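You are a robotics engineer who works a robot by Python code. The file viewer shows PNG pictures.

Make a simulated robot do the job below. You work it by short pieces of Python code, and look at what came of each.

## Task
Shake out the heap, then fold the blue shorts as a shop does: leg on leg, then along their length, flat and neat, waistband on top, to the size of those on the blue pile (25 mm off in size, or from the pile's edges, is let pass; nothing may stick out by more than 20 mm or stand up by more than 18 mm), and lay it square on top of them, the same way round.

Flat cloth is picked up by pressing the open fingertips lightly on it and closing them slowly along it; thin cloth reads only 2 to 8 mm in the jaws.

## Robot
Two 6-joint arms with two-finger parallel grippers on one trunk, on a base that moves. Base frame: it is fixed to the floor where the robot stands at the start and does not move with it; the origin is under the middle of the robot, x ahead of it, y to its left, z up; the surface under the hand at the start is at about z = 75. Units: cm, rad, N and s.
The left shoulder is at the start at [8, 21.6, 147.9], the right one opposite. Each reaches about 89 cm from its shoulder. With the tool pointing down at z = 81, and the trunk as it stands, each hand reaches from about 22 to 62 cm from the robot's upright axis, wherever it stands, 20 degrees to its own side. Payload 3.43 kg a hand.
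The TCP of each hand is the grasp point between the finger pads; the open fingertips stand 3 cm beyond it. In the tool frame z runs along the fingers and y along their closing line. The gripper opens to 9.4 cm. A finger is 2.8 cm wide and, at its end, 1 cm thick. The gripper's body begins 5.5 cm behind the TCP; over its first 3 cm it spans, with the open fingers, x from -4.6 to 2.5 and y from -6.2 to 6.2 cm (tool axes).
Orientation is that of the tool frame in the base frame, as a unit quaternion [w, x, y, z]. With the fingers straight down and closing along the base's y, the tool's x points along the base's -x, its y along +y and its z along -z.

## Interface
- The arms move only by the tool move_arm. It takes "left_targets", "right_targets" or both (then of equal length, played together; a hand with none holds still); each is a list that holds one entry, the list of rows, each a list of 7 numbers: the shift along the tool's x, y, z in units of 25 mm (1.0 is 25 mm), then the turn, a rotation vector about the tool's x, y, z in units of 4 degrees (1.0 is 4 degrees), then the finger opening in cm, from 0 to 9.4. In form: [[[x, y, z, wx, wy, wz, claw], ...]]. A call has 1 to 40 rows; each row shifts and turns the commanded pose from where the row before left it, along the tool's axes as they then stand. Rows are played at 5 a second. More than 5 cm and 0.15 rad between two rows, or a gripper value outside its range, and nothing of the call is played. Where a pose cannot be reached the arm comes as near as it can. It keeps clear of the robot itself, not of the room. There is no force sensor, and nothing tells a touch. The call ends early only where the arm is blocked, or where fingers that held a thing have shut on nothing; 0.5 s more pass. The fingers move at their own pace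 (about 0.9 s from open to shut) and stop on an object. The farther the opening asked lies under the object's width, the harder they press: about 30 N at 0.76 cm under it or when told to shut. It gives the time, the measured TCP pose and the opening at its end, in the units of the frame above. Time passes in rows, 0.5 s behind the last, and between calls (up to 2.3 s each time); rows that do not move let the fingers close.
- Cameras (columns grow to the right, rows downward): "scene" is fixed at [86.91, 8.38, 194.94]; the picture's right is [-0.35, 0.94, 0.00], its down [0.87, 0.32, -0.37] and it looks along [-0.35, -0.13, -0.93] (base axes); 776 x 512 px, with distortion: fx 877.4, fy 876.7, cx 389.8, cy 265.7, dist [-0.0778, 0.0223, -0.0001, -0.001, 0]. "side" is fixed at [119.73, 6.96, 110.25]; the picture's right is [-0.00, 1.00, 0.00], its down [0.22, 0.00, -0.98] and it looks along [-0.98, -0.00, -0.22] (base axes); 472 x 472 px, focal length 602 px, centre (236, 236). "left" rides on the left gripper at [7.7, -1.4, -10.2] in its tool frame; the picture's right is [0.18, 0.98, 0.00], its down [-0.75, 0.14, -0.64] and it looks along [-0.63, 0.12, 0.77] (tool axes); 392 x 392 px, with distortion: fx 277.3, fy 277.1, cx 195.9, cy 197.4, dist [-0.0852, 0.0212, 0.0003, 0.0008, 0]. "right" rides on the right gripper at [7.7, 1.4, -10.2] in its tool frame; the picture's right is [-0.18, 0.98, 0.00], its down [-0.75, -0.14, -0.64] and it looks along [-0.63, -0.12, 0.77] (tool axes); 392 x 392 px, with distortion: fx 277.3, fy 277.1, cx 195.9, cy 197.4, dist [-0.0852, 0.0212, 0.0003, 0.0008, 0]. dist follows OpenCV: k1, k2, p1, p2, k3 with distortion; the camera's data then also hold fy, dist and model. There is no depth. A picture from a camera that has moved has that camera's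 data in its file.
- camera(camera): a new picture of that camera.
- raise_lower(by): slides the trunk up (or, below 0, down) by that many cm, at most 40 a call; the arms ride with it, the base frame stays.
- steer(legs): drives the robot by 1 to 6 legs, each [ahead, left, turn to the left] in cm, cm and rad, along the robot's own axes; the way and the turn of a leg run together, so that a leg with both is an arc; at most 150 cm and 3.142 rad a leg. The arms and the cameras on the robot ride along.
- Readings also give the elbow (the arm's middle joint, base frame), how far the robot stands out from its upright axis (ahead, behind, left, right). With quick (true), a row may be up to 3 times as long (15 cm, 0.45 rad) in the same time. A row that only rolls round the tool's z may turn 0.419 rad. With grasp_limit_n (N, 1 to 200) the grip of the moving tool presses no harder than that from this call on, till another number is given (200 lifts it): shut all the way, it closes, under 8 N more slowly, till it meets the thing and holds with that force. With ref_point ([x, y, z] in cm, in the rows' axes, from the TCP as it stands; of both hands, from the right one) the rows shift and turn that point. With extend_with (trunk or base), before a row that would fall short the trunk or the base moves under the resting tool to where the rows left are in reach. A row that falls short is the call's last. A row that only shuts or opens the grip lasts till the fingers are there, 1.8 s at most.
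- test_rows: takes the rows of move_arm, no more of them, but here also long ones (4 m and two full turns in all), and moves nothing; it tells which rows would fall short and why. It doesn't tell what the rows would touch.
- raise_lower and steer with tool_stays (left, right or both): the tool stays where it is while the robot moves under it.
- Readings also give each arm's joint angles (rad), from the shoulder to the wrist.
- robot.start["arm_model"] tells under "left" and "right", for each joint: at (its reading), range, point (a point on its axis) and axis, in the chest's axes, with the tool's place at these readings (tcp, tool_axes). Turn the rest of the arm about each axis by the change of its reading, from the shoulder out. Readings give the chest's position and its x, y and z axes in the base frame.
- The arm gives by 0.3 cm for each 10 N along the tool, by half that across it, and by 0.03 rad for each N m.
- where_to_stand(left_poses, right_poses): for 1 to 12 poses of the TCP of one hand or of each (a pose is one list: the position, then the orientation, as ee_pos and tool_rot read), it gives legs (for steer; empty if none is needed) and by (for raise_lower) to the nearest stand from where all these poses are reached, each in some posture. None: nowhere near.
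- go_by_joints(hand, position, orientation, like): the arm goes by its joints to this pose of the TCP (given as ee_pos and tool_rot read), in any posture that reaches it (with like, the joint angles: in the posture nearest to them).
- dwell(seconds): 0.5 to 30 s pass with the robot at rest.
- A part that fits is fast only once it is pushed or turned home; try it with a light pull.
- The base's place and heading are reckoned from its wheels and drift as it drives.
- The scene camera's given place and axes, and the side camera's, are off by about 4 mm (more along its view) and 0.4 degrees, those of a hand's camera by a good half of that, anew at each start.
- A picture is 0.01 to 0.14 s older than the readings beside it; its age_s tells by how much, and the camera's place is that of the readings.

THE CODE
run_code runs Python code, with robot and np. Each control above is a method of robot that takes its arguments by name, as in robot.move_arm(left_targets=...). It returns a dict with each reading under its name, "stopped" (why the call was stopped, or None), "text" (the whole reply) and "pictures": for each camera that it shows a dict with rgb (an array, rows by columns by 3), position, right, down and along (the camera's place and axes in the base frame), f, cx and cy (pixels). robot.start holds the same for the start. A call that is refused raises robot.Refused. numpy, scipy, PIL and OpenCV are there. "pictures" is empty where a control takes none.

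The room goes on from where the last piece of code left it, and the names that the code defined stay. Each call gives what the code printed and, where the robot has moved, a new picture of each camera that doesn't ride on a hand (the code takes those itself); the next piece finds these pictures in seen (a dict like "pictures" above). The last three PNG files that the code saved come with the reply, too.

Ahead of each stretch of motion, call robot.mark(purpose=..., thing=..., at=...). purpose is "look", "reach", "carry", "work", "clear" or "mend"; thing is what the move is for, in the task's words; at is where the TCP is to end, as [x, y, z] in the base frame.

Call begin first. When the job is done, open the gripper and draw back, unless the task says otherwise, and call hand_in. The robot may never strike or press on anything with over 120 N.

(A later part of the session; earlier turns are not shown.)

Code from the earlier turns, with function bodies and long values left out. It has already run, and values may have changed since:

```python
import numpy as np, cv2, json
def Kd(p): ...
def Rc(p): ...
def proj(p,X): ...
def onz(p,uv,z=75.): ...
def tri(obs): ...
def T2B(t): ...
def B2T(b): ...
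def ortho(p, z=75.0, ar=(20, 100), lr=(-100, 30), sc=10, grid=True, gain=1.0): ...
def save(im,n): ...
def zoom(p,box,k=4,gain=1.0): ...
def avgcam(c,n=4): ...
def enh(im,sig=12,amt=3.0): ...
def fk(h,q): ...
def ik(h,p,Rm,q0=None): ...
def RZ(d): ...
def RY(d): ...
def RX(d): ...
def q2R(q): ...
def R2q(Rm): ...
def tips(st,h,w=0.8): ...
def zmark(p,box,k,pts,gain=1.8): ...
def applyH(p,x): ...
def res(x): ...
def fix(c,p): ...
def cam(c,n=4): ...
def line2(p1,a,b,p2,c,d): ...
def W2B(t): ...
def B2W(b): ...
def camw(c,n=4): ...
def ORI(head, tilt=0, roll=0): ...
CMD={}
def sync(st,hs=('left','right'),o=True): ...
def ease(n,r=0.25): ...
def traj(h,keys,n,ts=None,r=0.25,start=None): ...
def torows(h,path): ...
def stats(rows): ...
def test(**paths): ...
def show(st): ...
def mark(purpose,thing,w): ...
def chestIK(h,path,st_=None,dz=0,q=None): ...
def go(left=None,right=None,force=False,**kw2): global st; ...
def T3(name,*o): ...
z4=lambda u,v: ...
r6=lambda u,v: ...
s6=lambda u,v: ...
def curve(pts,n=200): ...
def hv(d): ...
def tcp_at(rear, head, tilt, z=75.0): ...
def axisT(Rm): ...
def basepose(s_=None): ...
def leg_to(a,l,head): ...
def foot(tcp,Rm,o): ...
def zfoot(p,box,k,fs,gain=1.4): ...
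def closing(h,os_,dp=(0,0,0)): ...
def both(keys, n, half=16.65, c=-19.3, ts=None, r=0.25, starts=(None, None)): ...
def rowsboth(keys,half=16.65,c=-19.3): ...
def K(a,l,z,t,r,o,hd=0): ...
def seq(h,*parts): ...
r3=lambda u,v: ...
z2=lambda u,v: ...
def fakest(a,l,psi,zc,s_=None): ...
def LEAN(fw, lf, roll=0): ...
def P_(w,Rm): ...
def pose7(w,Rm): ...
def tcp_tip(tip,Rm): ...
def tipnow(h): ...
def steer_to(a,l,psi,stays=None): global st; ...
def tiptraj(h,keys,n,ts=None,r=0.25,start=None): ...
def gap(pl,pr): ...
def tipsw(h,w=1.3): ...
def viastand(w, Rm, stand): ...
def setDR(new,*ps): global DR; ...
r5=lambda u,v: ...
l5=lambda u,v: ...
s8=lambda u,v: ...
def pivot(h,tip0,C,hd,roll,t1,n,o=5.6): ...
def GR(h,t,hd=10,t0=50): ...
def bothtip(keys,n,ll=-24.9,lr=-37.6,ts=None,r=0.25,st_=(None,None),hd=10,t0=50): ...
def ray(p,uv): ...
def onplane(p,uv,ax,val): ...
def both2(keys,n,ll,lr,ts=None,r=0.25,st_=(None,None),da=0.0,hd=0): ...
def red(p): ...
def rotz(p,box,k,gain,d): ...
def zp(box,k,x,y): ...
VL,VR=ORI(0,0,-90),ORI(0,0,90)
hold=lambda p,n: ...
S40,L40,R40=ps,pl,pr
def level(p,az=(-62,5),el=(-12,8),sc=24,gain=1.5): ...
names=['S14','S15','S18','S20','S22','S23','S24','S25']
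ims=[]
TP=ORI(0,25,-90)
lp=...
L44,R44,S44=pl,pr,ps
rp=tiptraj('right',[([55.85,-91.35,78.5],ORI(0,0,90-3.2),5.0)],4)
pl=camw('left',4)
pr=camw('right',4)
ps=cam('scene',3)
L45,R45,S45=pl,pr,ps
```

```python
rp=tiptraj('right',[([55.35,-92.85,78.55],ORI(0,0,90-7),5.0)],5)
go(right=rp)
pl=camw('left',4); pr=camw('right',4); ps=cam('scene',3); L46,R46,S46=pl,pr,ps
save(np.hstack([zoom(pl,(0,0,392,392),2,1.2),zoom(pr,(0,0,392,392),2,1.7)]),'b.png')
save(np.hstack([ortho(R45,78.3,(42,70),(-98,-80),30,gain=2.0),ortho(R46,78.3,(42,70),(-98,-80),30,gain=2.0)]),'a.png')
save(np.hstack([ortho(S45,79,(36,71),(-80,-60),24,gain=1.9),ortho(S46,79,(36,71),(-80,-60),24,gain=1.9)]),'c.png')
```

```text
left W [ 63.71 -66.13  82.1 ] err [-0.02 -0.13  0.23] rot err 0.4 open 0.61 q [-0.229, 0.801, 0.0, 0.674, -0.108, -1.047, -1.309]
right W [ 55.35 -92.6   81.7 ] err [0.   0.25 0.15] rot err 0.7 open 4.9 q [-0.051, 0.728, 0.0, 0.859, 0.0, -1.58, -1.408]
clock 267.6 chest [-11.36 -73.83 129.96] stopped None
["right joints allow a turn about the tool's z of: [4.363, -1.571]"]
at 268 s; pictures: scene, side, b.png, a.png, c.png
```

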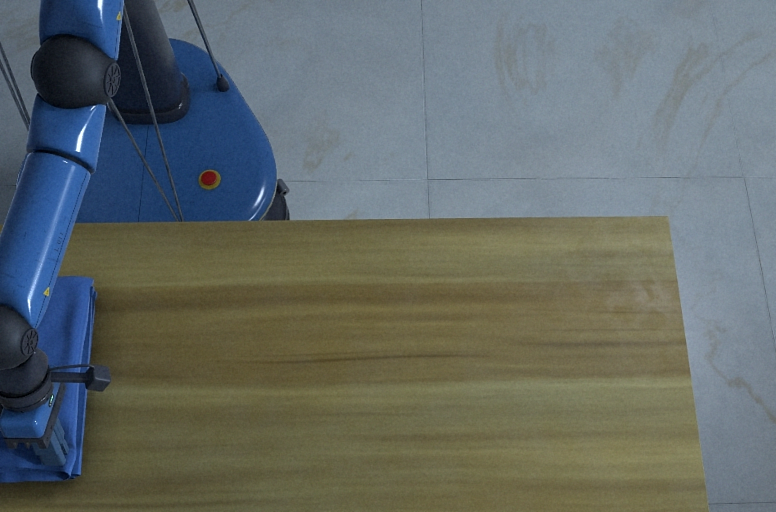

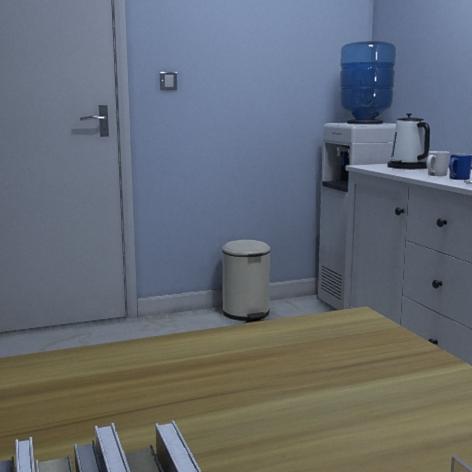

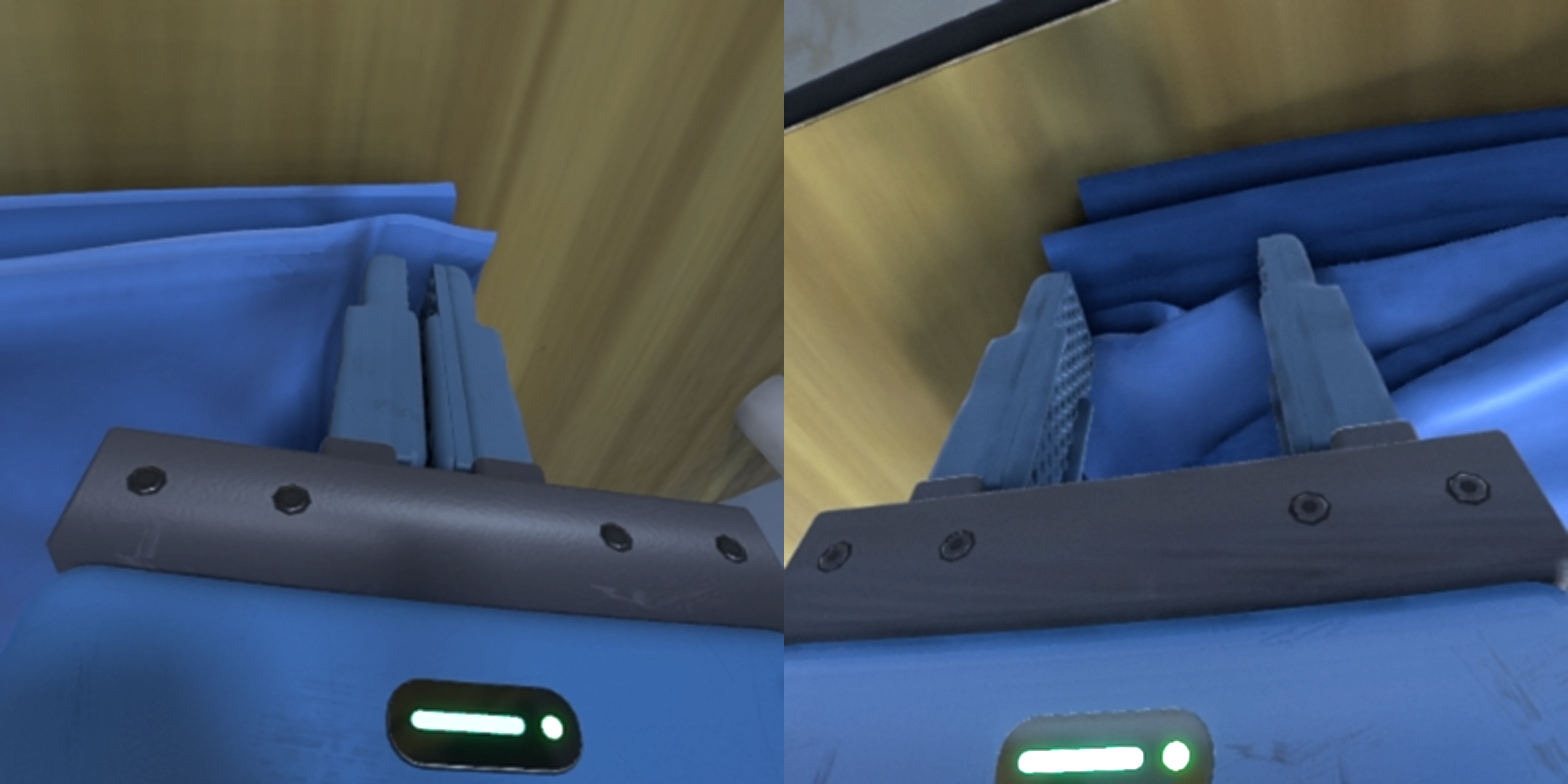

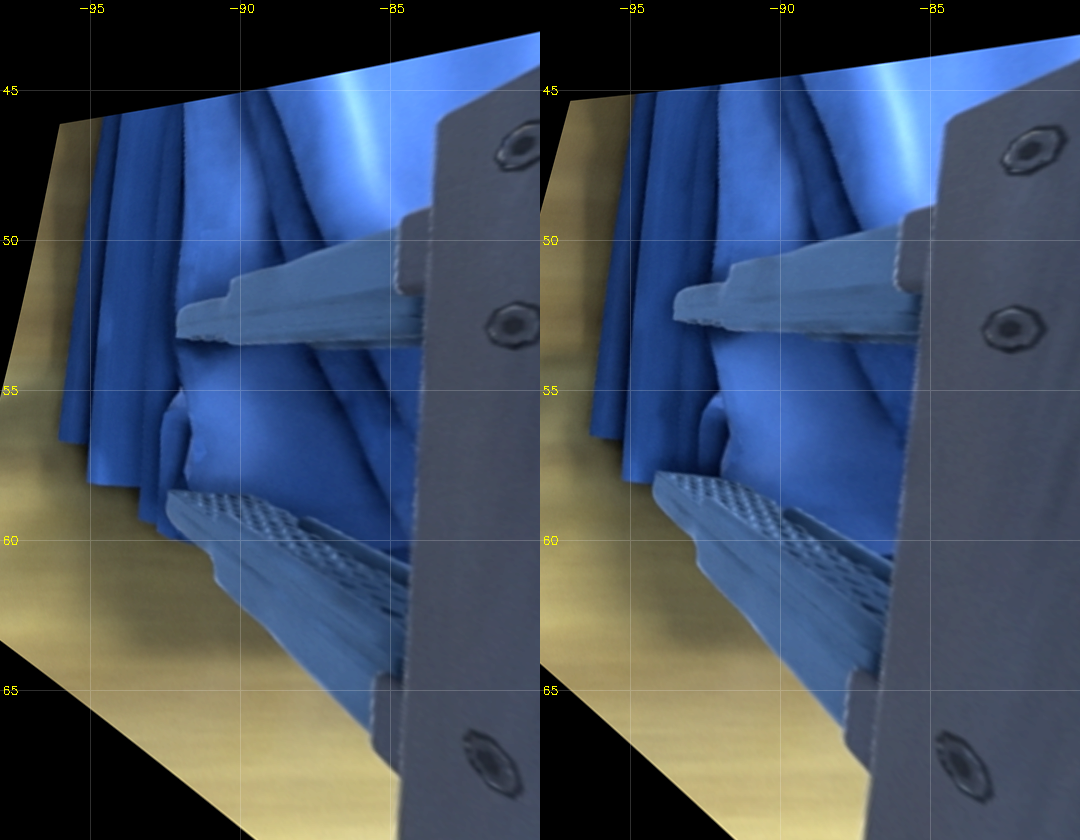

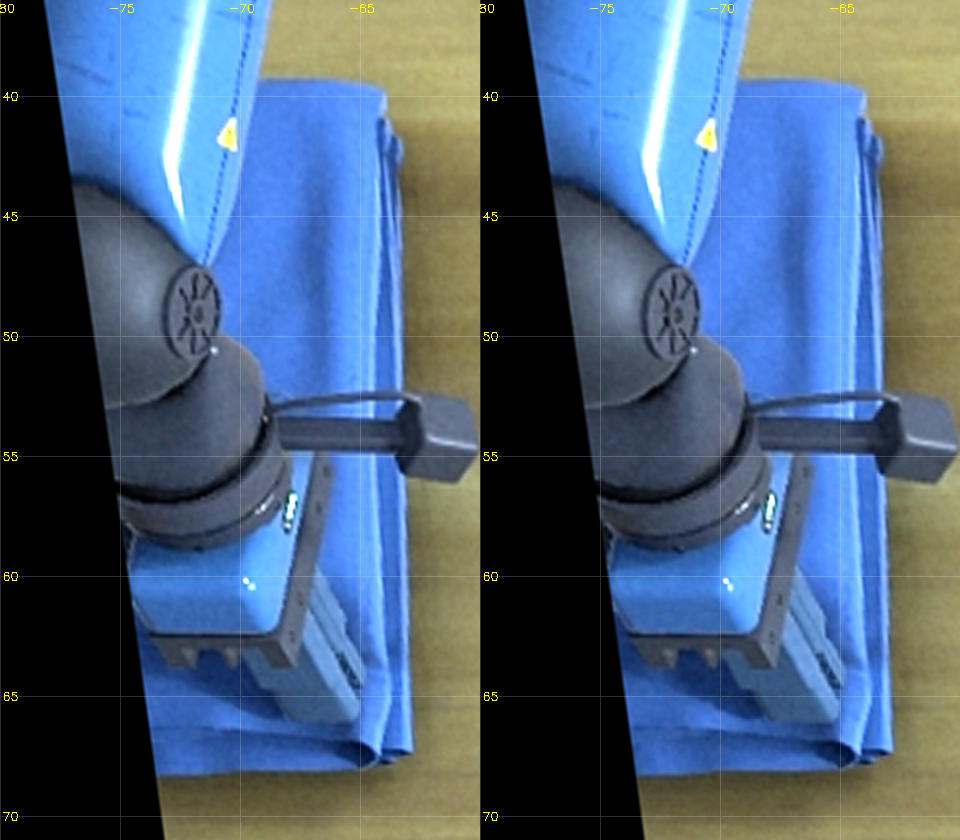

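```python
lp=tiptraj('left',[([64.8,-66.0,81.8],TP,0.6),([60,-66.3,86],ORI(0,27,-90),2.5),([52,-66.6,88],ORI(0,33,-90),4.5)],9)
rp=tiptraj('right',[([55.3,-92.8,81.2],ORI(0,0,83),5.0),([54.5,-91.5,86],ORI(0,7,86),5.0),([52.5,-89.5,88.5],ORI(0,18,90),5.0)],9)
mark('mend','blue shorts: regrip the fold to square them on the pile',[38.1,-67,82.4])
go(left=lp,right=rp)
pl=camw('left',5); pr=camw('right',5); ps=cam('scene',4); L47,R47,S47=pl,pr,ps
save(np.hstack([zoom(pl,(0,0,392,392),2,1.2),zoom(pr,(0,0,392,392),2,1.7)]),'b.png')
save(np.hstack([ortho(R40,78.3,(42,70),(-98,-80),30,gain=2.0),ortho(R47,78.3,(42,70),(-98,-80),30,gain=2.0)]),'a.png')
```

```text
left W [ 50.28 -66.54  90.49] err [-0.09  0.06 -0.03] rot err 0.5 open 4.52 q [-0.318, 0.312, 0.0, 1.73, -0.164, -1.492, -1.288]
right W [ 51.52 -89.33  91.21] err [-0.05  0.17 -0.14] rot err 0.1 open 4.9 q [-0.129, 0.454, 0.0, 1.609, -0.038, -1.752, -1.459]
clock 269.9 chest [-11.26 -73.85 129.96] stopped None
["left joints allow a turn about the tool's z of: [1.571, -4.189]", "right joints allow a turn about the tool's z of: [4.363, -1.396]"]
at 270 s; pictures: scene, side, b.png, a.png
```

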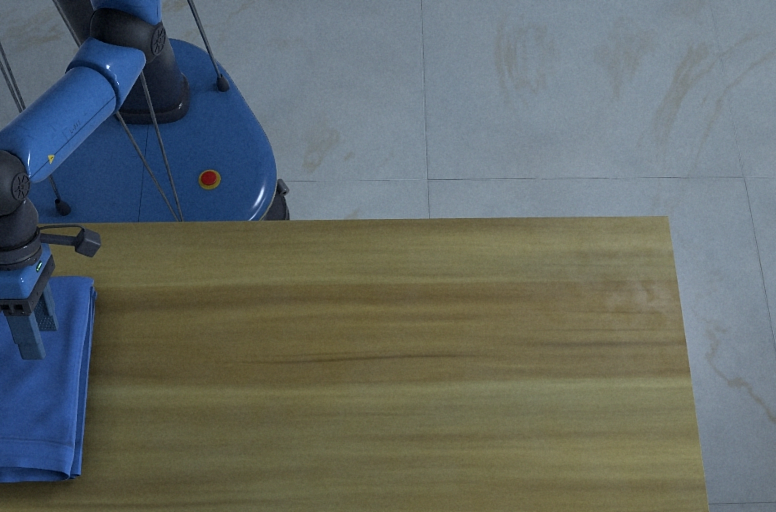

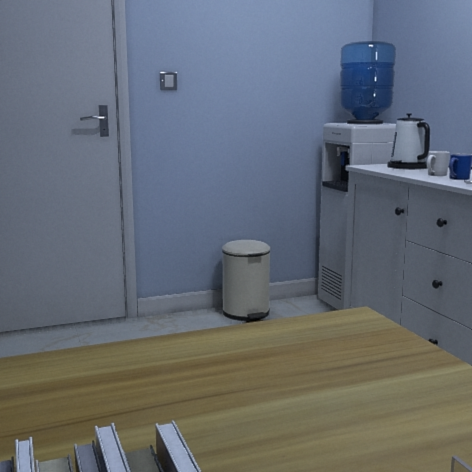

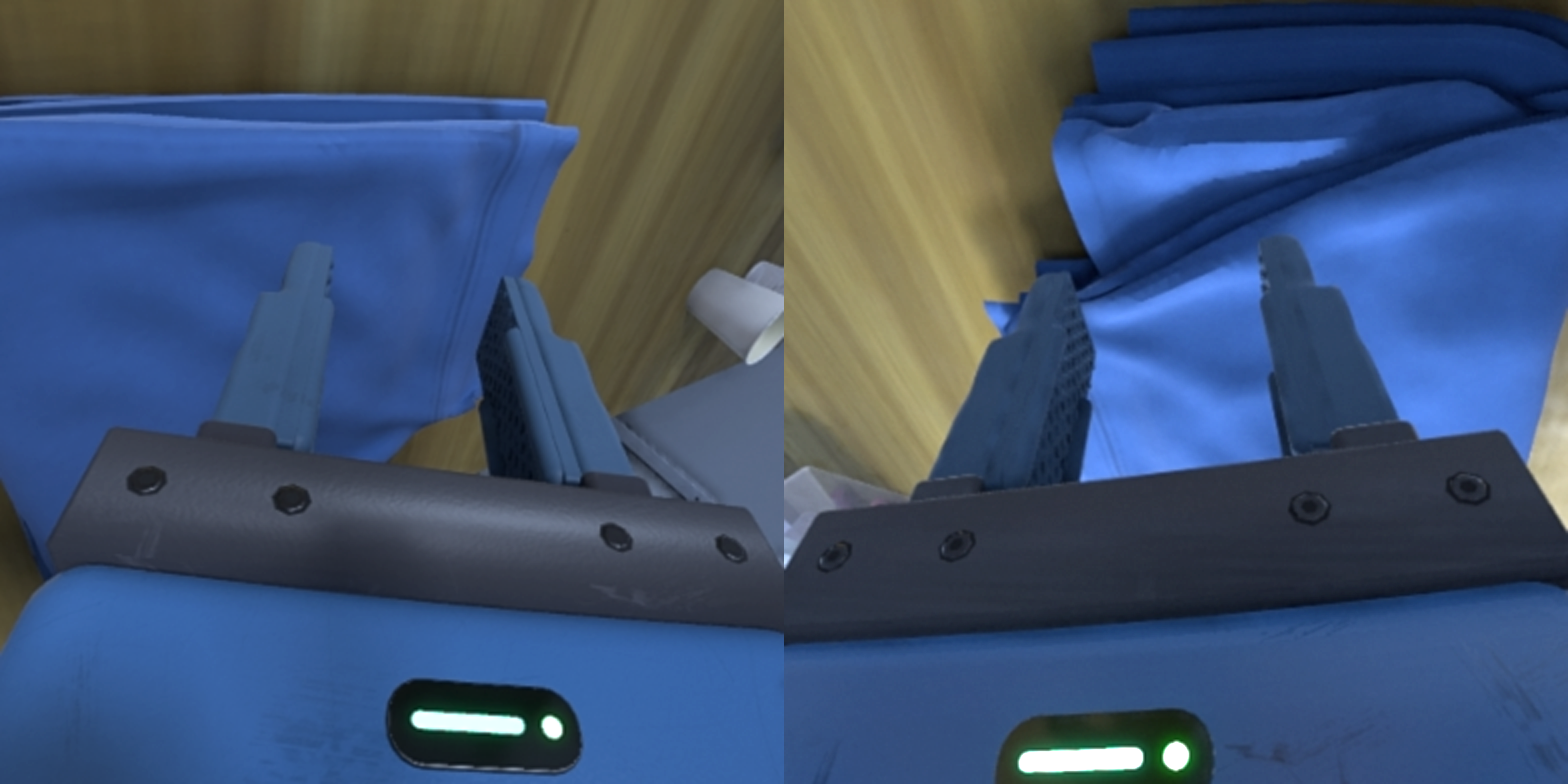

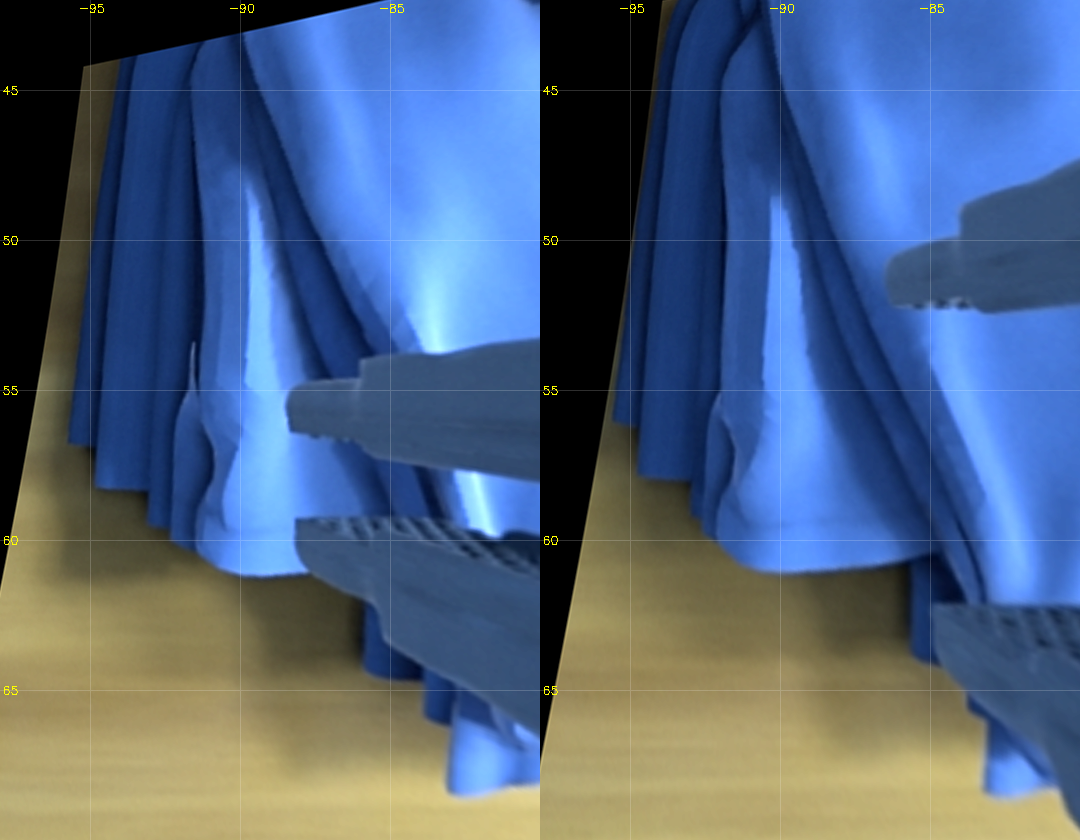

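```python
TG=54; nG=np.array([np.cos(np.radians(TG)),0,np.sin(np.radians(TG))]); OG=4.5
GL,GRr=ORI(0,TG,-90),ORI(0,TG,90)
def cen(E,o=OG): return list(np.array(E,float)+nG*o/2)
lp=tiptraj('left',[([42,-66.9,86.5],ORI(0,45,-90),OG),(cen([37.6,-67.0,81.0]),GL,OG),(cen([38.0,-67.0,78.85]),GL,OG)],12,ts=[.5,.8,1])
rp=tiptraj('right',[([42.5,-87.3,86.5],ORI(0,42,90),OG),(cen([38.0,-86.6,81.0]),GRr,OG),(cen([38.4,-86.6,78.85]),GRr,OG)],12,ts=[.5,.8,1])
print(chestIK('left',lp)[[0,5,-1]],chestIK('right',rp)[[0,5,-1]],stats(torows('right',rp)))
go(left=lp,right=rp)
pl=camw('left',5); pr=camw('right',5); ps=cam('scene',4); L48,R48,S48=pl,pr,ps
save(np.hstack([zoom(pl,(60,30,330,240),3,1.4),zoom(pr,(60,0,330,210),3,1.9)]),'b.png')
```

```text
[[-0.33  0.28  1.77 -0.19 -1.48 -1.27  0.  ]
 [-0.47 -0.06  2.05 -0.34 -1.28 -1.12  0.  ]
 [-0.55 -0.22  1.93 -0.56 -0.93 -0.86  0.  ]] [[-0.13  0.41  1.68 -0.04 -1.74 -1.46  0.  ]
 [-0.27 -0.07  2.09 -0.18 -1.31 -1.33  0.  ]
 [-0.35 -0.28  1.98 -0.39 -0.83 -1.09  0.  ]] (np.float64(2.42), np.float64(0.086))
left W [ 36.87 -67.02  82.45] err [-0.03 -0.02  0.02] rot err 0.1 open 4.52 q [-0.555, -0.22, 0.0, 1.929, -0.562, -0.929, -0.859]
right W [ 37.24 -86.54  82.34] err [-0.05  0.06 -0.09] rot err 0.2 open 4.52 q [-0.358, -0.278, 0.0, 1.974, -0.393, -0.827, -1.086]
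clock 272.8 chest [-11.26 -73.86 129.96] stopped None
["left joints allow a turn about the tool's z of: [2.094, -3.84]", "right joints allow a turn about the tool's z of: [4.014, -1.92]"]
at 273 s; pictures: scene, side, b.png
```

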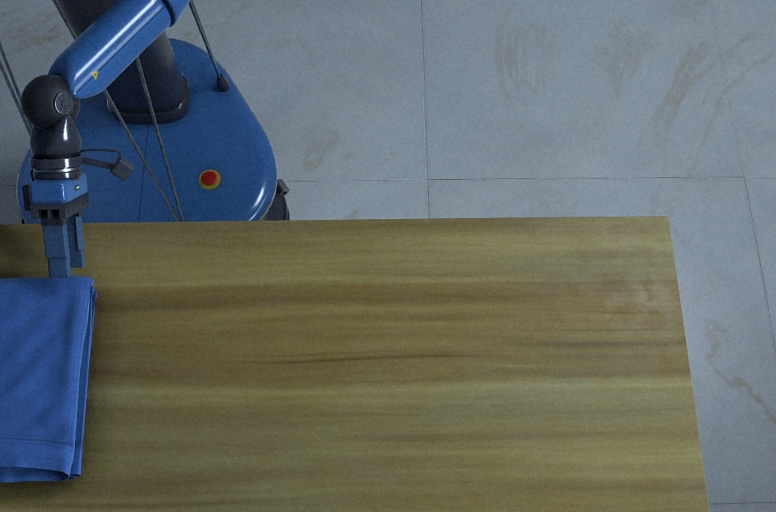

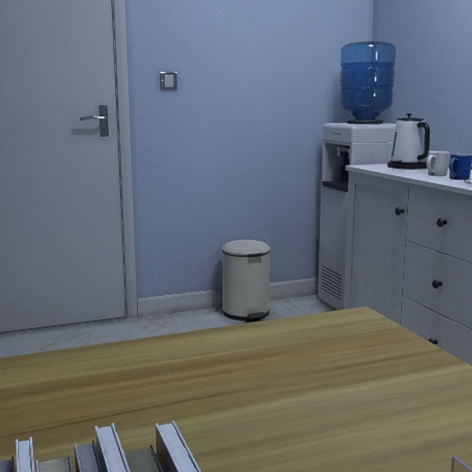

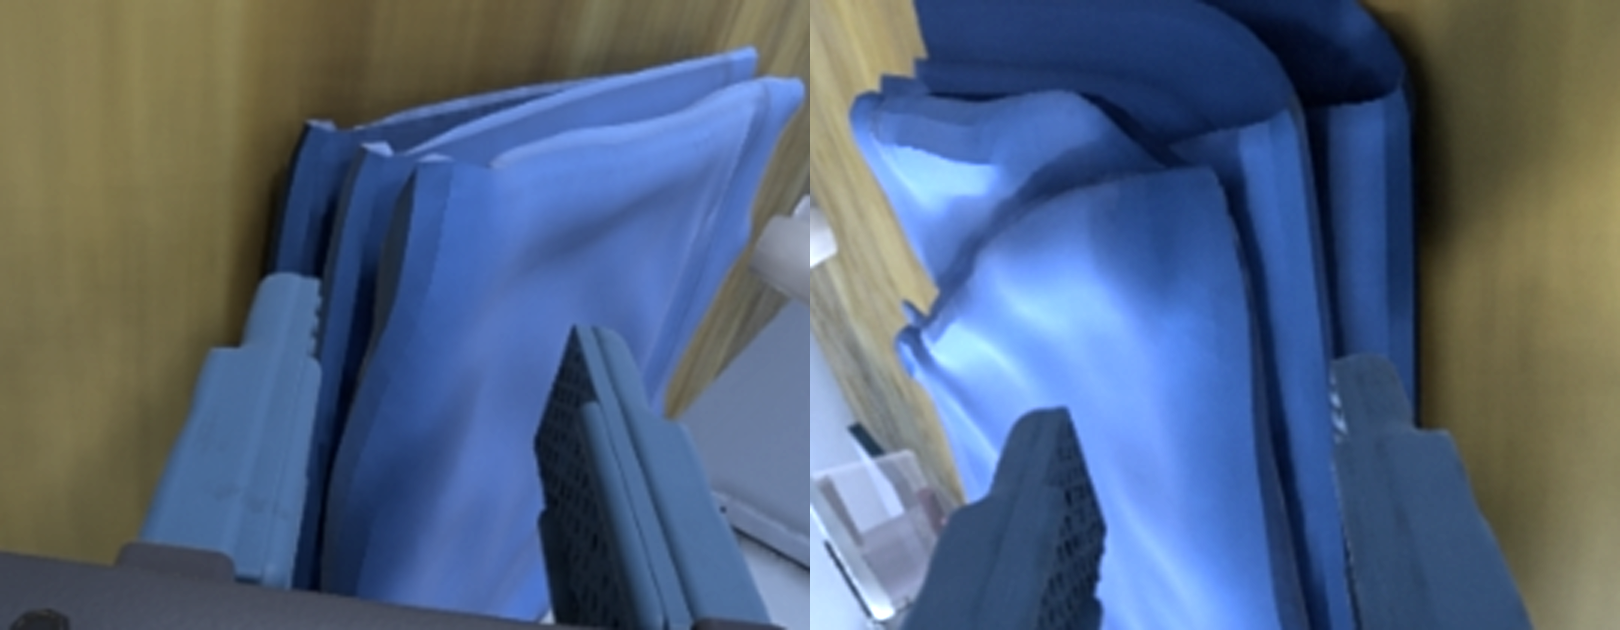

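```python
save(zoom(pr,(170,40,270,190),7,2.6),'a.png')
cr=[zp((60,0),3,x-810,y) for x,y in [(1215,170),(1232,235),(1245,290),(1252,360),(1260,440),(1270,520),(1280,600)]]
for z in (78.8,79.2): print(z,onplane(pr,cr,2,z).round(1).tolist())
cl=[zp((60,30),3,x,y) for x,y in [(417,165),(411,230),(398,290),(380,345),(355,410),(338,480)]]
for z in (78.9,79.3): print(z,onplane(pl,cl,2,z).round(1).tolist())
save(np.hstack([ortho(R47,79.0,(37,46),(-93,-75),40,gain=1.8),ortho(R48,79.0,(37,46),(-93,-75),40,gain=1.8)]),'b.png')
print(B2T(R47['position']),B2T(R48['position']))
```

```text
78.8 [[40.3, -90.9, 78.8], [40.2, -89.9, 78.8], [40.1, -89.0, 78.8], [40.2, -87.6, 78.8], [40.4, -85.8, 78.8], [40.6, -83.7, 78.8], [40.7, -81.3, 78.8]]
79.2 [[39.7, -91.1, 79.2], [39.6, -90.1, 79.2], [39.5, -89.2, 79.2], [39.6, -87.9, 79.2], [39.8, -86.2, 79.2], [39.9, -84.2, 79.2], [40.1, -82.0, 79.2]]
78.9 [[40.2, -64.0, 78.9], [40.4, -65.3, 78.9], [40.3, -66.5, 78.9], [40.1, -67.7, 78.9], [39.6, -69.1, 78.9], [39.4, -70.9, 78.9]]
79.3 [[39.5, -63.7, 79.3], [39.7, -65.0, 79.3], [39.7, -66.1, 79.3], [39.4, -67.2, 79.3], [39.0, -68.6, 79.3], [38.8, -70.3, 79.3]]
[ 46.85 -96.88 100.28] [ 28.11 -94.1   86.94]
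at 273 s; pictures: a.png, b.png
```

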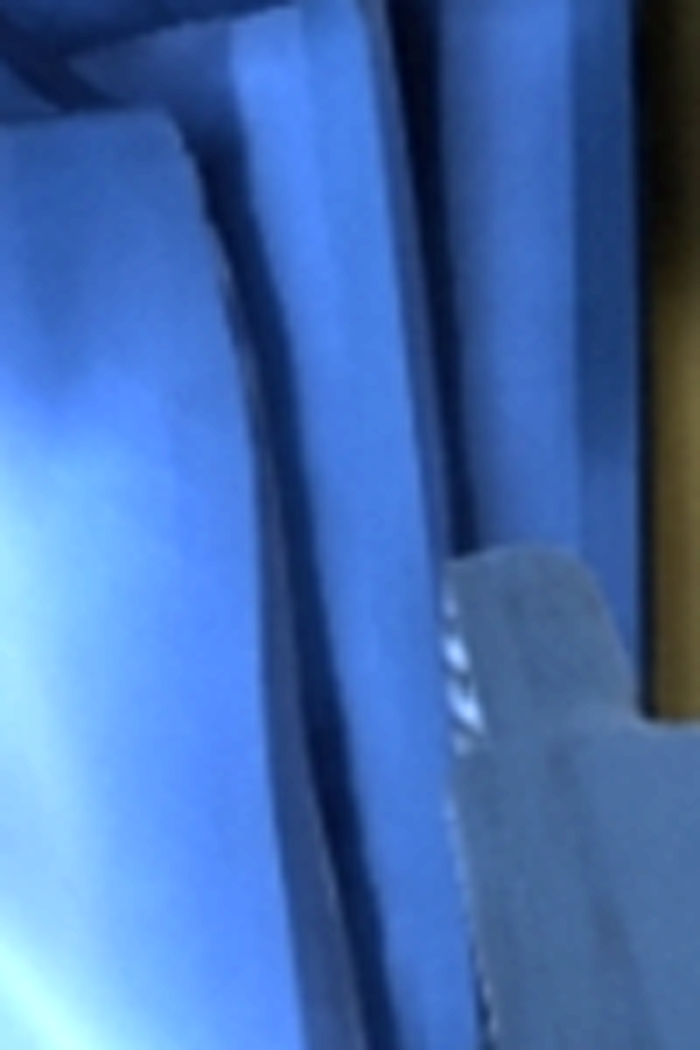

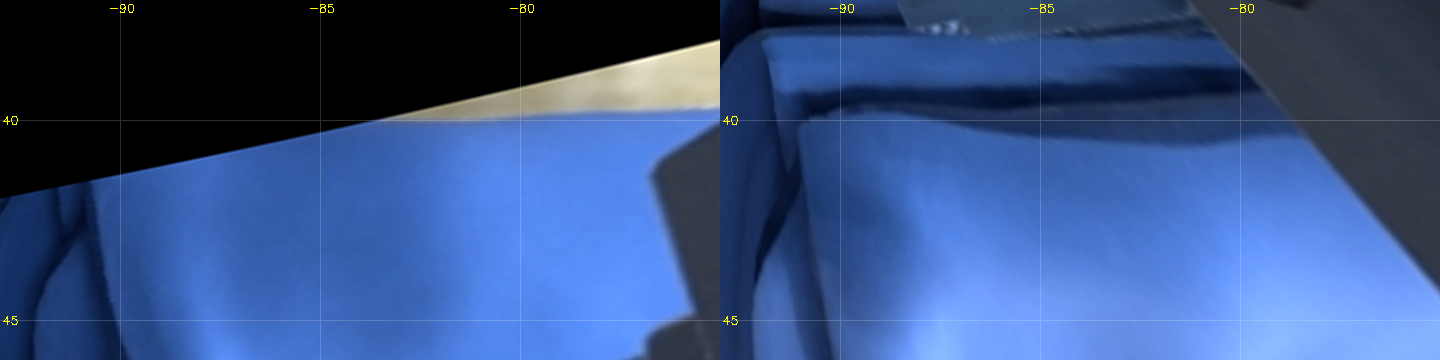

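```python
TG=46; nG=np.array([np.cos(np.radians(TG)),0,np.sin(np.radians(TG))])
GL,GRr=ORI(0,TG,-90),ORI(0,TG,90)
LL3,LR3=-66.6,-85.0
lp=tiptraj('left',[(cen([39.0,LL3,78.66]),GL,OG),(cen([40.0,LL3,78.68]),GL,OG),(cen([40.7,LL3,78.85]),GL,OG)],7,ts=[.45,.75,1])
rp=tiptraj('right',[(cen([39.5,LR3,78.76]),GRr,OG),(cen([40.6,LR3,78.76]),GRr,OG),(cen([41.3,LR3,78.93]),GRr,OG)],7,ts=[.45,.75,1])
go(left=lp,right=rp)
pl=camw('left',5); pr=camw('right',5); ps=cam('scene',4); L49,R49,S49=pl,pr,ps
save(np.hstack([zoom(pl,(60,30,330,240),3,1.4),zoom(pr,(60,0,330,210),3,1.9)]),'b.png')
```

```text
left W [ 40.07 -66.6   82.55] err [-0.04  0.   -0.  ] rot err 0.3 open 4.52 q [-0.457, -0.099, 0.0, 1.89, -0.368, -1.072, -1.056]
right W [ 40.68 -84.94  82.53] err [-0.03  0.06 -0.1 ] rot err 0.1 open 4.52 q [-0.347, -0.12, 0.0, 1.909, -0.286, -1.035, -1.176]
clock 274.7 chest [-11.28 -73.85 129.96] stopped None
["left joints allow a turn about the tool's z of: [1.92, -4.014]", "right joints allow a turn about the tool's z of: [4.189, -1.745]"]
at 275 s; pictures: scene, side, b.png
```

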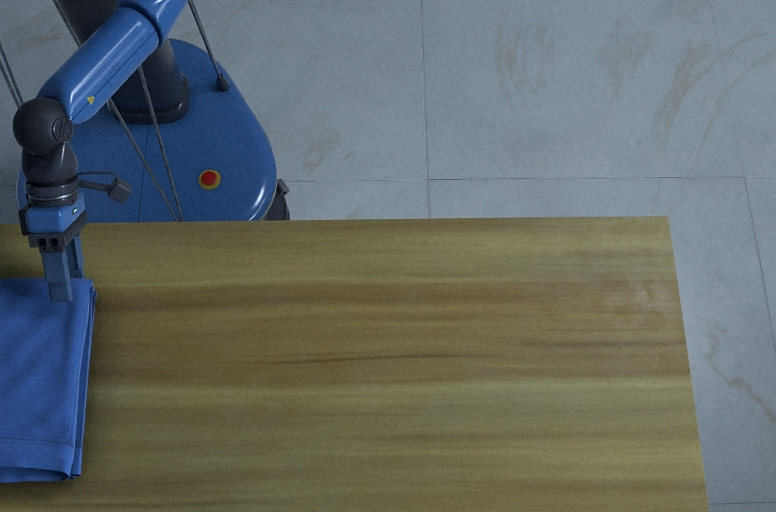

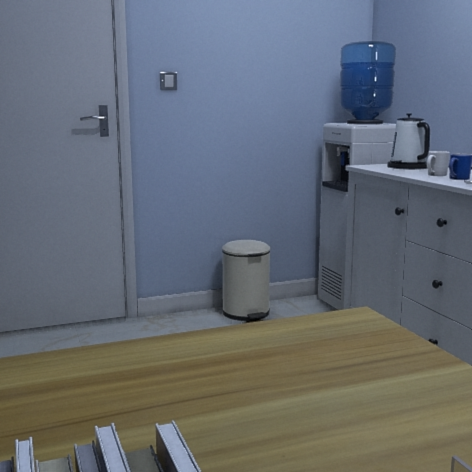

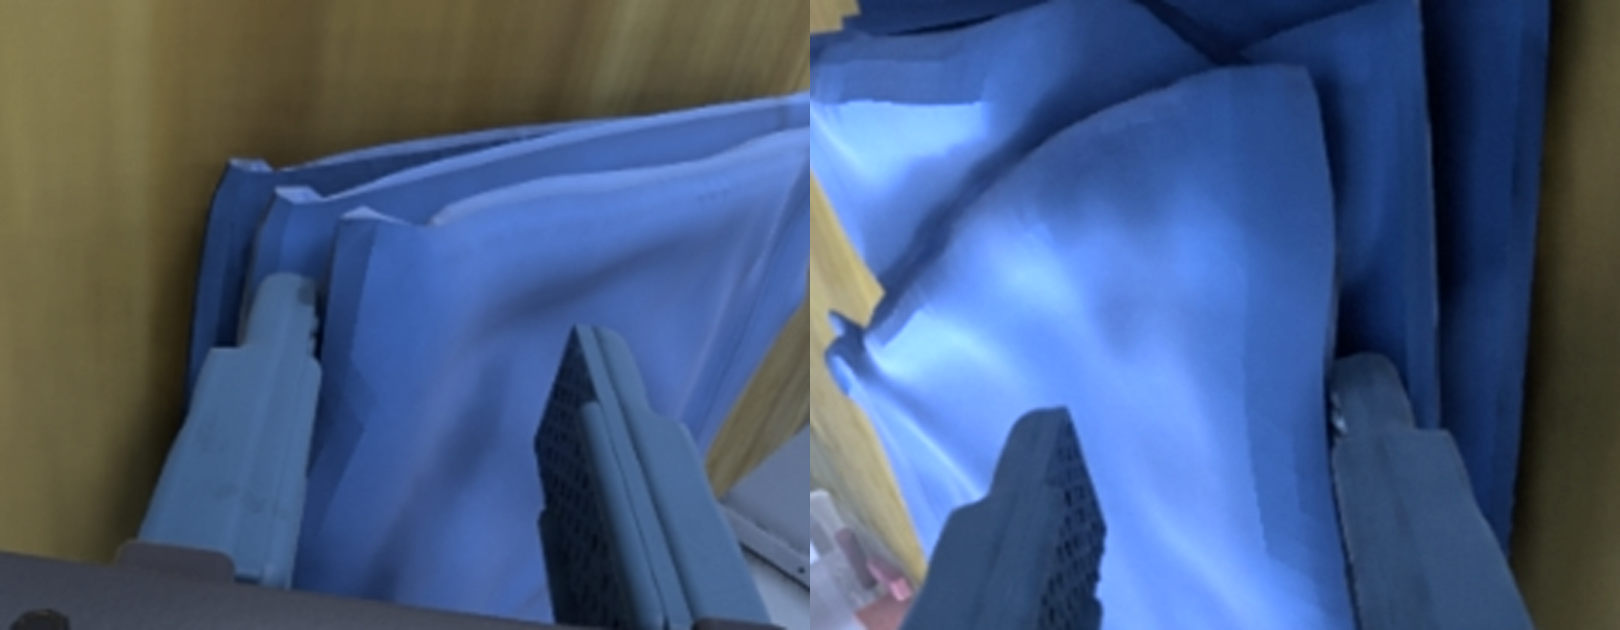

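```python
save(np.hstack([ortho(S48,79.3,(35,50),(-78,-60),40,gain=2.0),ortho(S49,79.3,(35,50),(-78,-60),40,gain=2.0)]),'a.png')
save(np.hstack([zoom(pl,(120,80,220,230),7,1.8),zoom(pr,(190,60,290,210),7,2.6)]),'b.png')
```

```text
at 275 s; pictures: a.png, b.png
```

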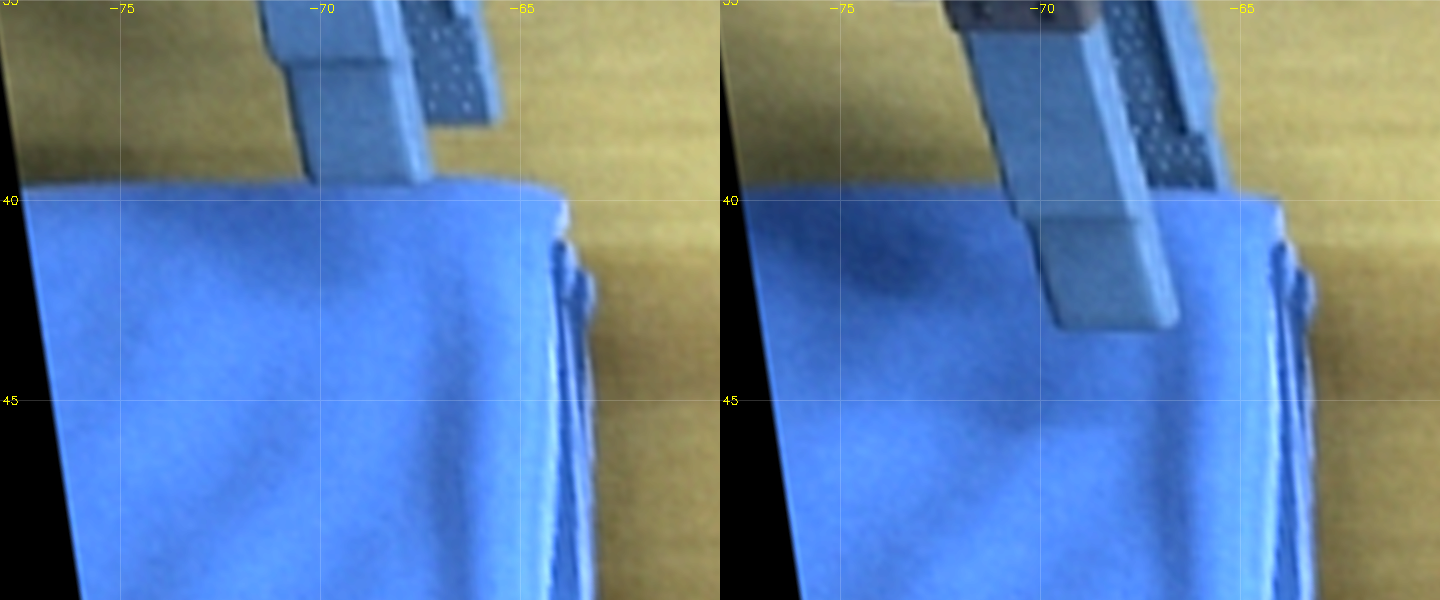

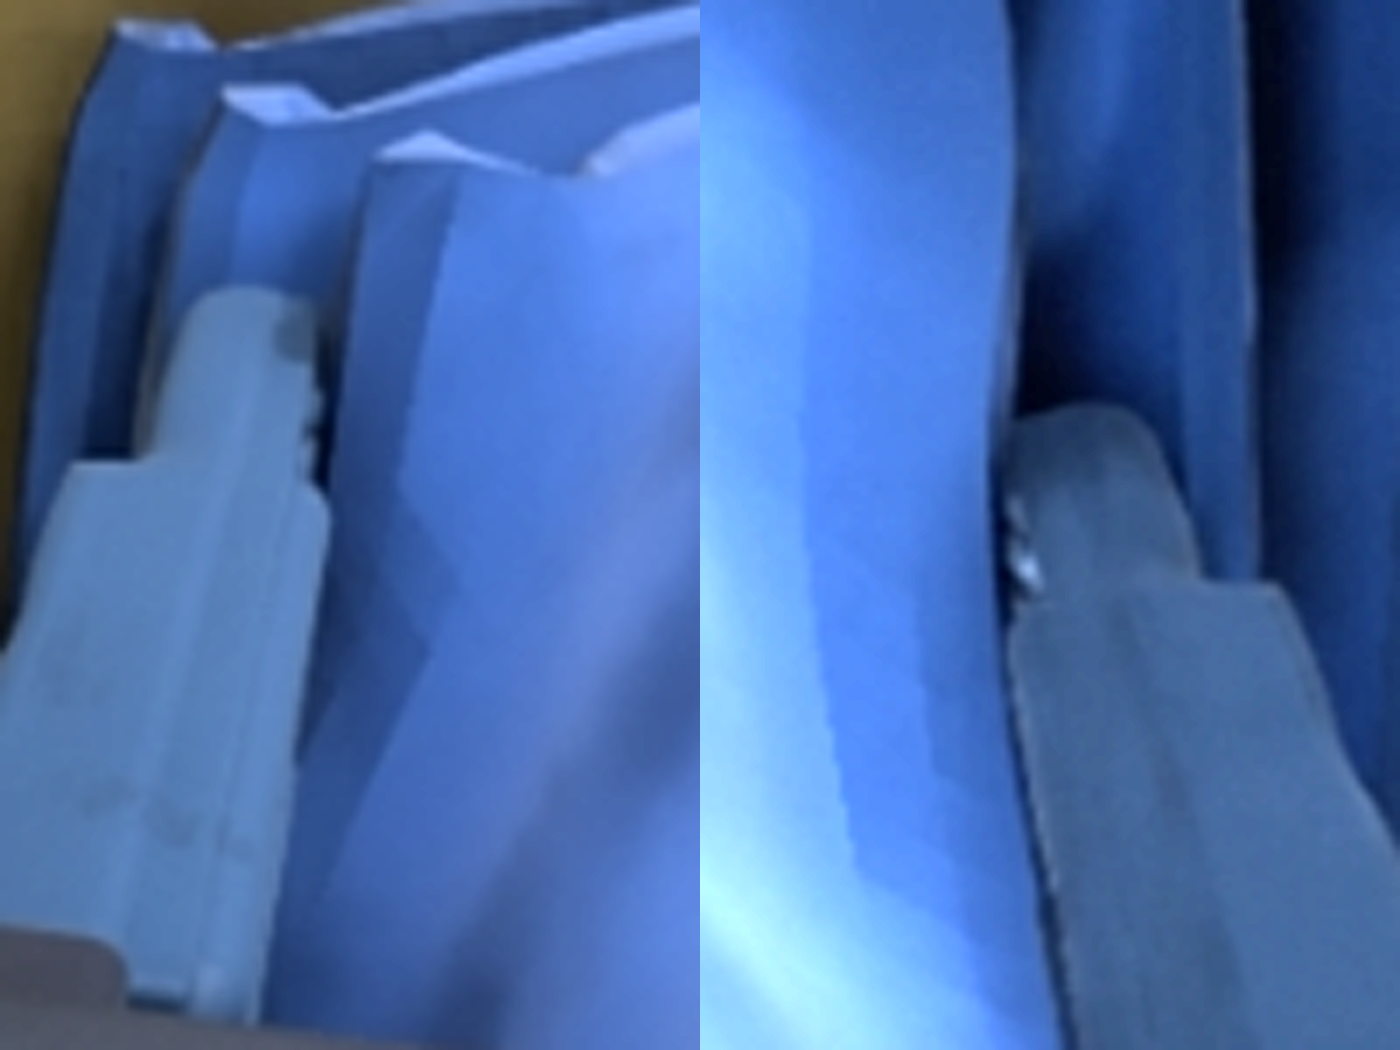

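```python
cl={}
for h in('left','right'):
    p,Rm,o=CMD[h]; n_=T2B(nG)
    cl[h]=[(p-n_*d,Rm,oo) for d,oo in [(0.03,3.7),(0.12,2.9),(0.4,2.0),(0.75,1.0),(1.05,0.0),(1.25,0.0)]]
    cl[h]+=[cl[h][-1]]*2
go(left=cl['left'],right=cl['right'])
pl=camw('left',5); pr=camw('right',5); ps=cam('scene',4); L50,R50,S50=pl,pr,ps
save(np.hstack([zoom(pl,(60,30,330,240),3,1.4),zoom(pr,(30,0,300,210),3,1.9)]),'b.png')
save(np.hstack([ortho(S48,79.0,(35,71),(-80,-60),24,gain=2.0),ortho(S50,79.0,(35,71),(-80,-60),24,gain=2.0)]),'a.png')
print(tipnow('left'),tipnow('right'))
```

```text
left W [ 39.22 -66.62  81.67] err [-0.02 -0.02  0.02] rot err 0.3 open 0.91 q [-0.469, -0.124, 0.0, 1.885, -0.382, -1.045, -1.033]
right W [ 39.81 -84.88  81.63] err [-0.03  0.12 -0.1 ] rot err 0.2 open 0.84 q [-0.36, -0.147, 0.0, 1.904, -0.302, -1.004, -1.154]
clock 277.0 chest [-11.27 -73.84 129.96] stopped None
["left joints allow a turn about the tool's z of: [1.92, -4.014]", "right joints allow a turn about the tool's z of: [4.014, -1.745]"]
[ 41.39 -66.6   79.57] [ 41.99 -85.    79.65]
at 277 s; pictures: scene, side, b.png, a.png
```

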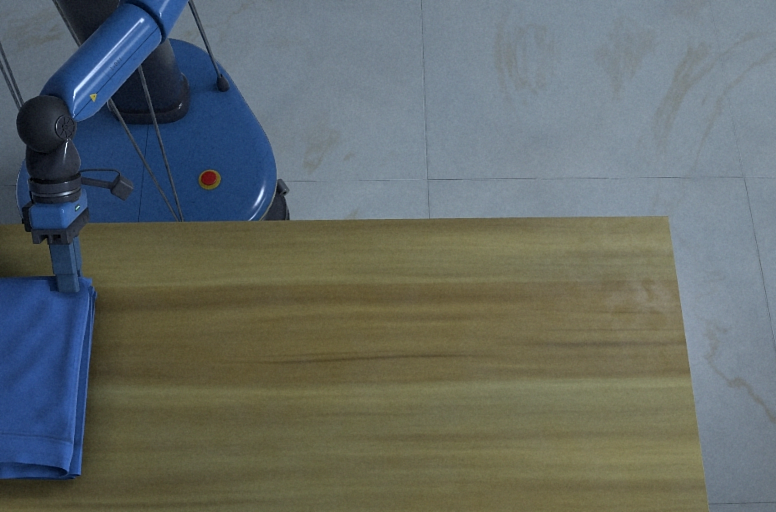

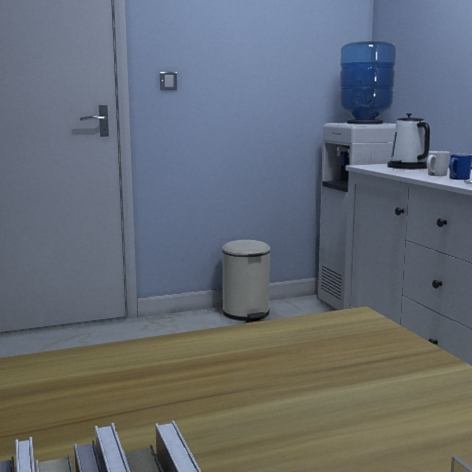

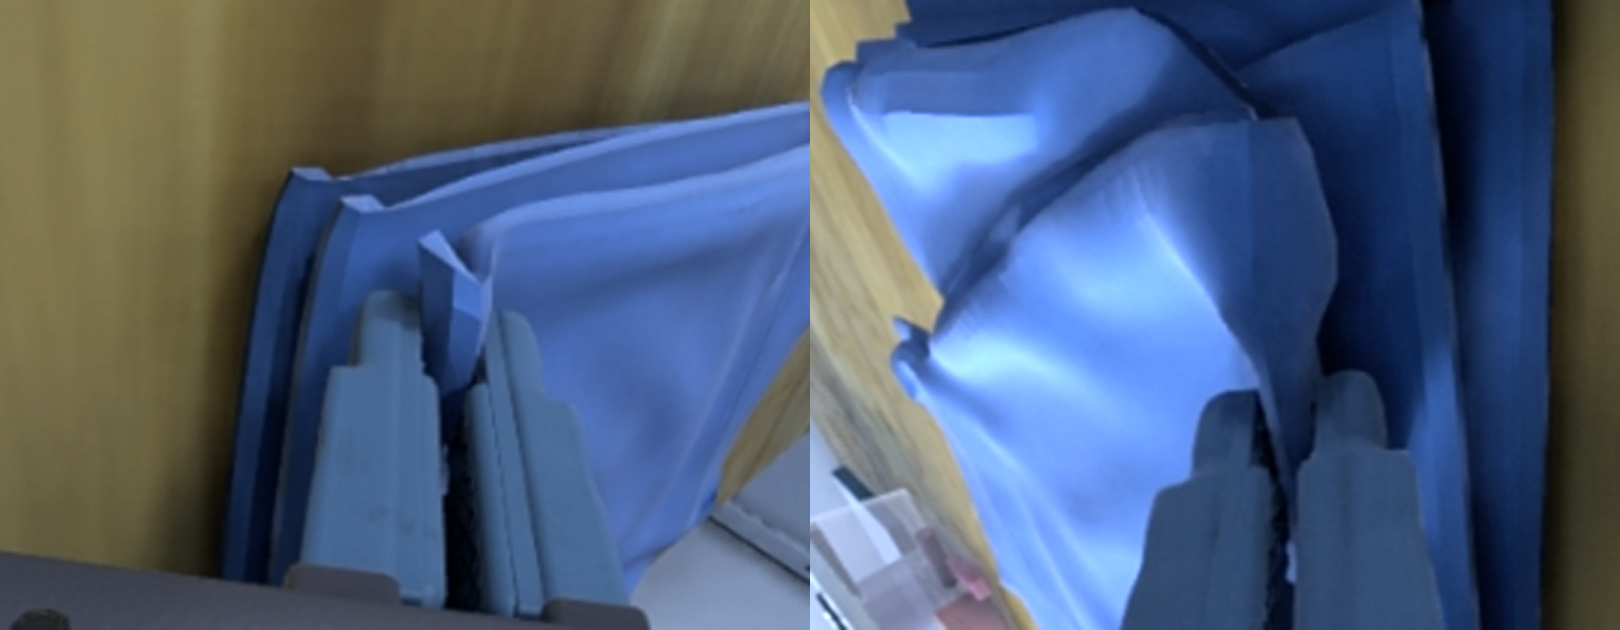

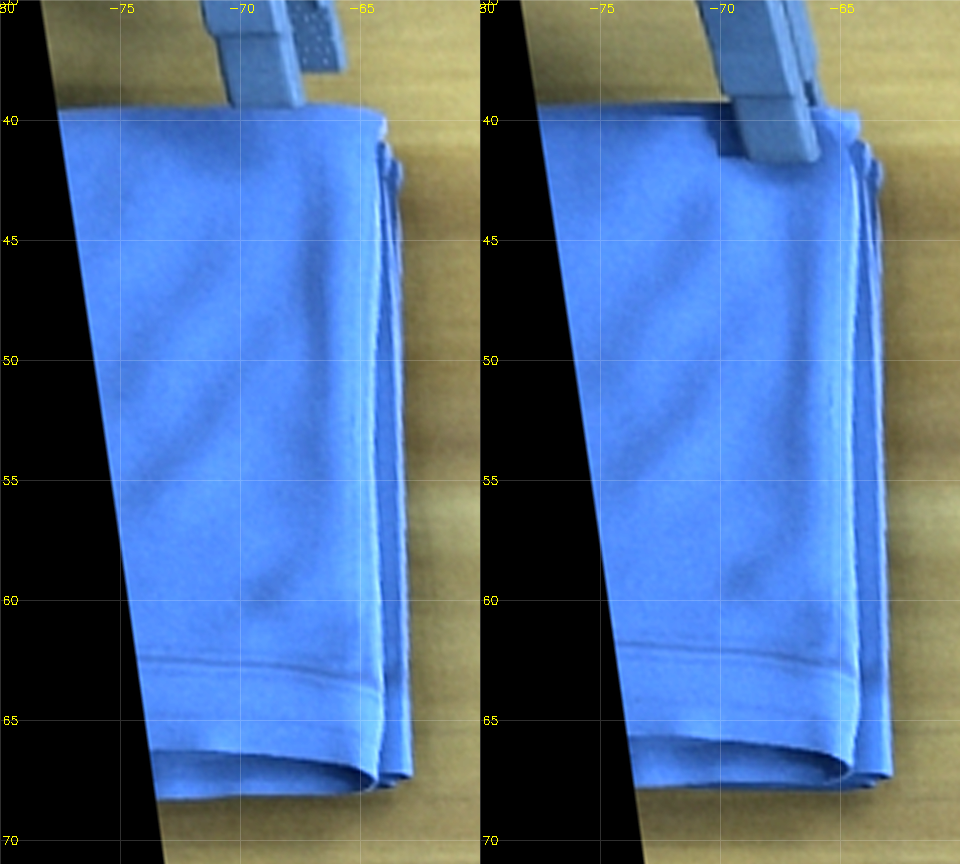

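```python
lp=tiptraj('left',[([41.2,-66.8,80.1],ORI(-0.2,50,-90),0),([41.1,-67.6,79.9],ORI(-0.9,57,-90),0)],7,ts=[.35,1])
rp=tiptraj('right',[([41.7,-85.2,80.15],ORI(-0.2,50,90),0),([41.4,-86.05,79.95],ORI(-0.9,57,90),0)],7,ts=[.35,1])
mark('mend','blue shorts: square them on the pile',B2W(lp[-1][0]))
go(left=lp,right=rp)
pl=camw('left',5); pr=camw('right',6); ps=cam('scene',4); L51,R51,S51=pl,pr,ps
save(np.hstack([zoom(pl,(100,30,370,240),3,1.4),zoom(pr,(30,0,300,210),3,1.9)]),'b.png')
save(np.hstack([ortho(S50,79.0,(35,71),(-80,-60),24,gain=2.0),ortho(S51,79.0,(35,71),(-80,-60),24,gain=2.0)]),'a.png')
save(zoom(pr,(50,0,200,90),9,2.4),'c.png')
```

```text
left W [ 38.57 -67.51  81.57] err [-0.01  0.05  0.04] rot err 0.3 open 0.87 q [-0.539, -0.19, 0.0, 1.848, -0.6, -0.831, -0.831]
right W [ 38.89 -85.86  81.43] err [ 0.01  0.15 -0.15] rot err 0.5 open 0.8 q [-0.374, -0.241, 0.0, 1.888, -0.476, -0.745, -0.997]
clock 278.9 chest [-11.28 -73.83 129.96] stopped None
["left joints allow a turn about the tool's z of: [2.094, -3.84]", "right joints allow a turn about the tool's z of: [4.014, -1.92]"]
at 279 s; pictures: scene, side, b.png, a.png, c.png
```

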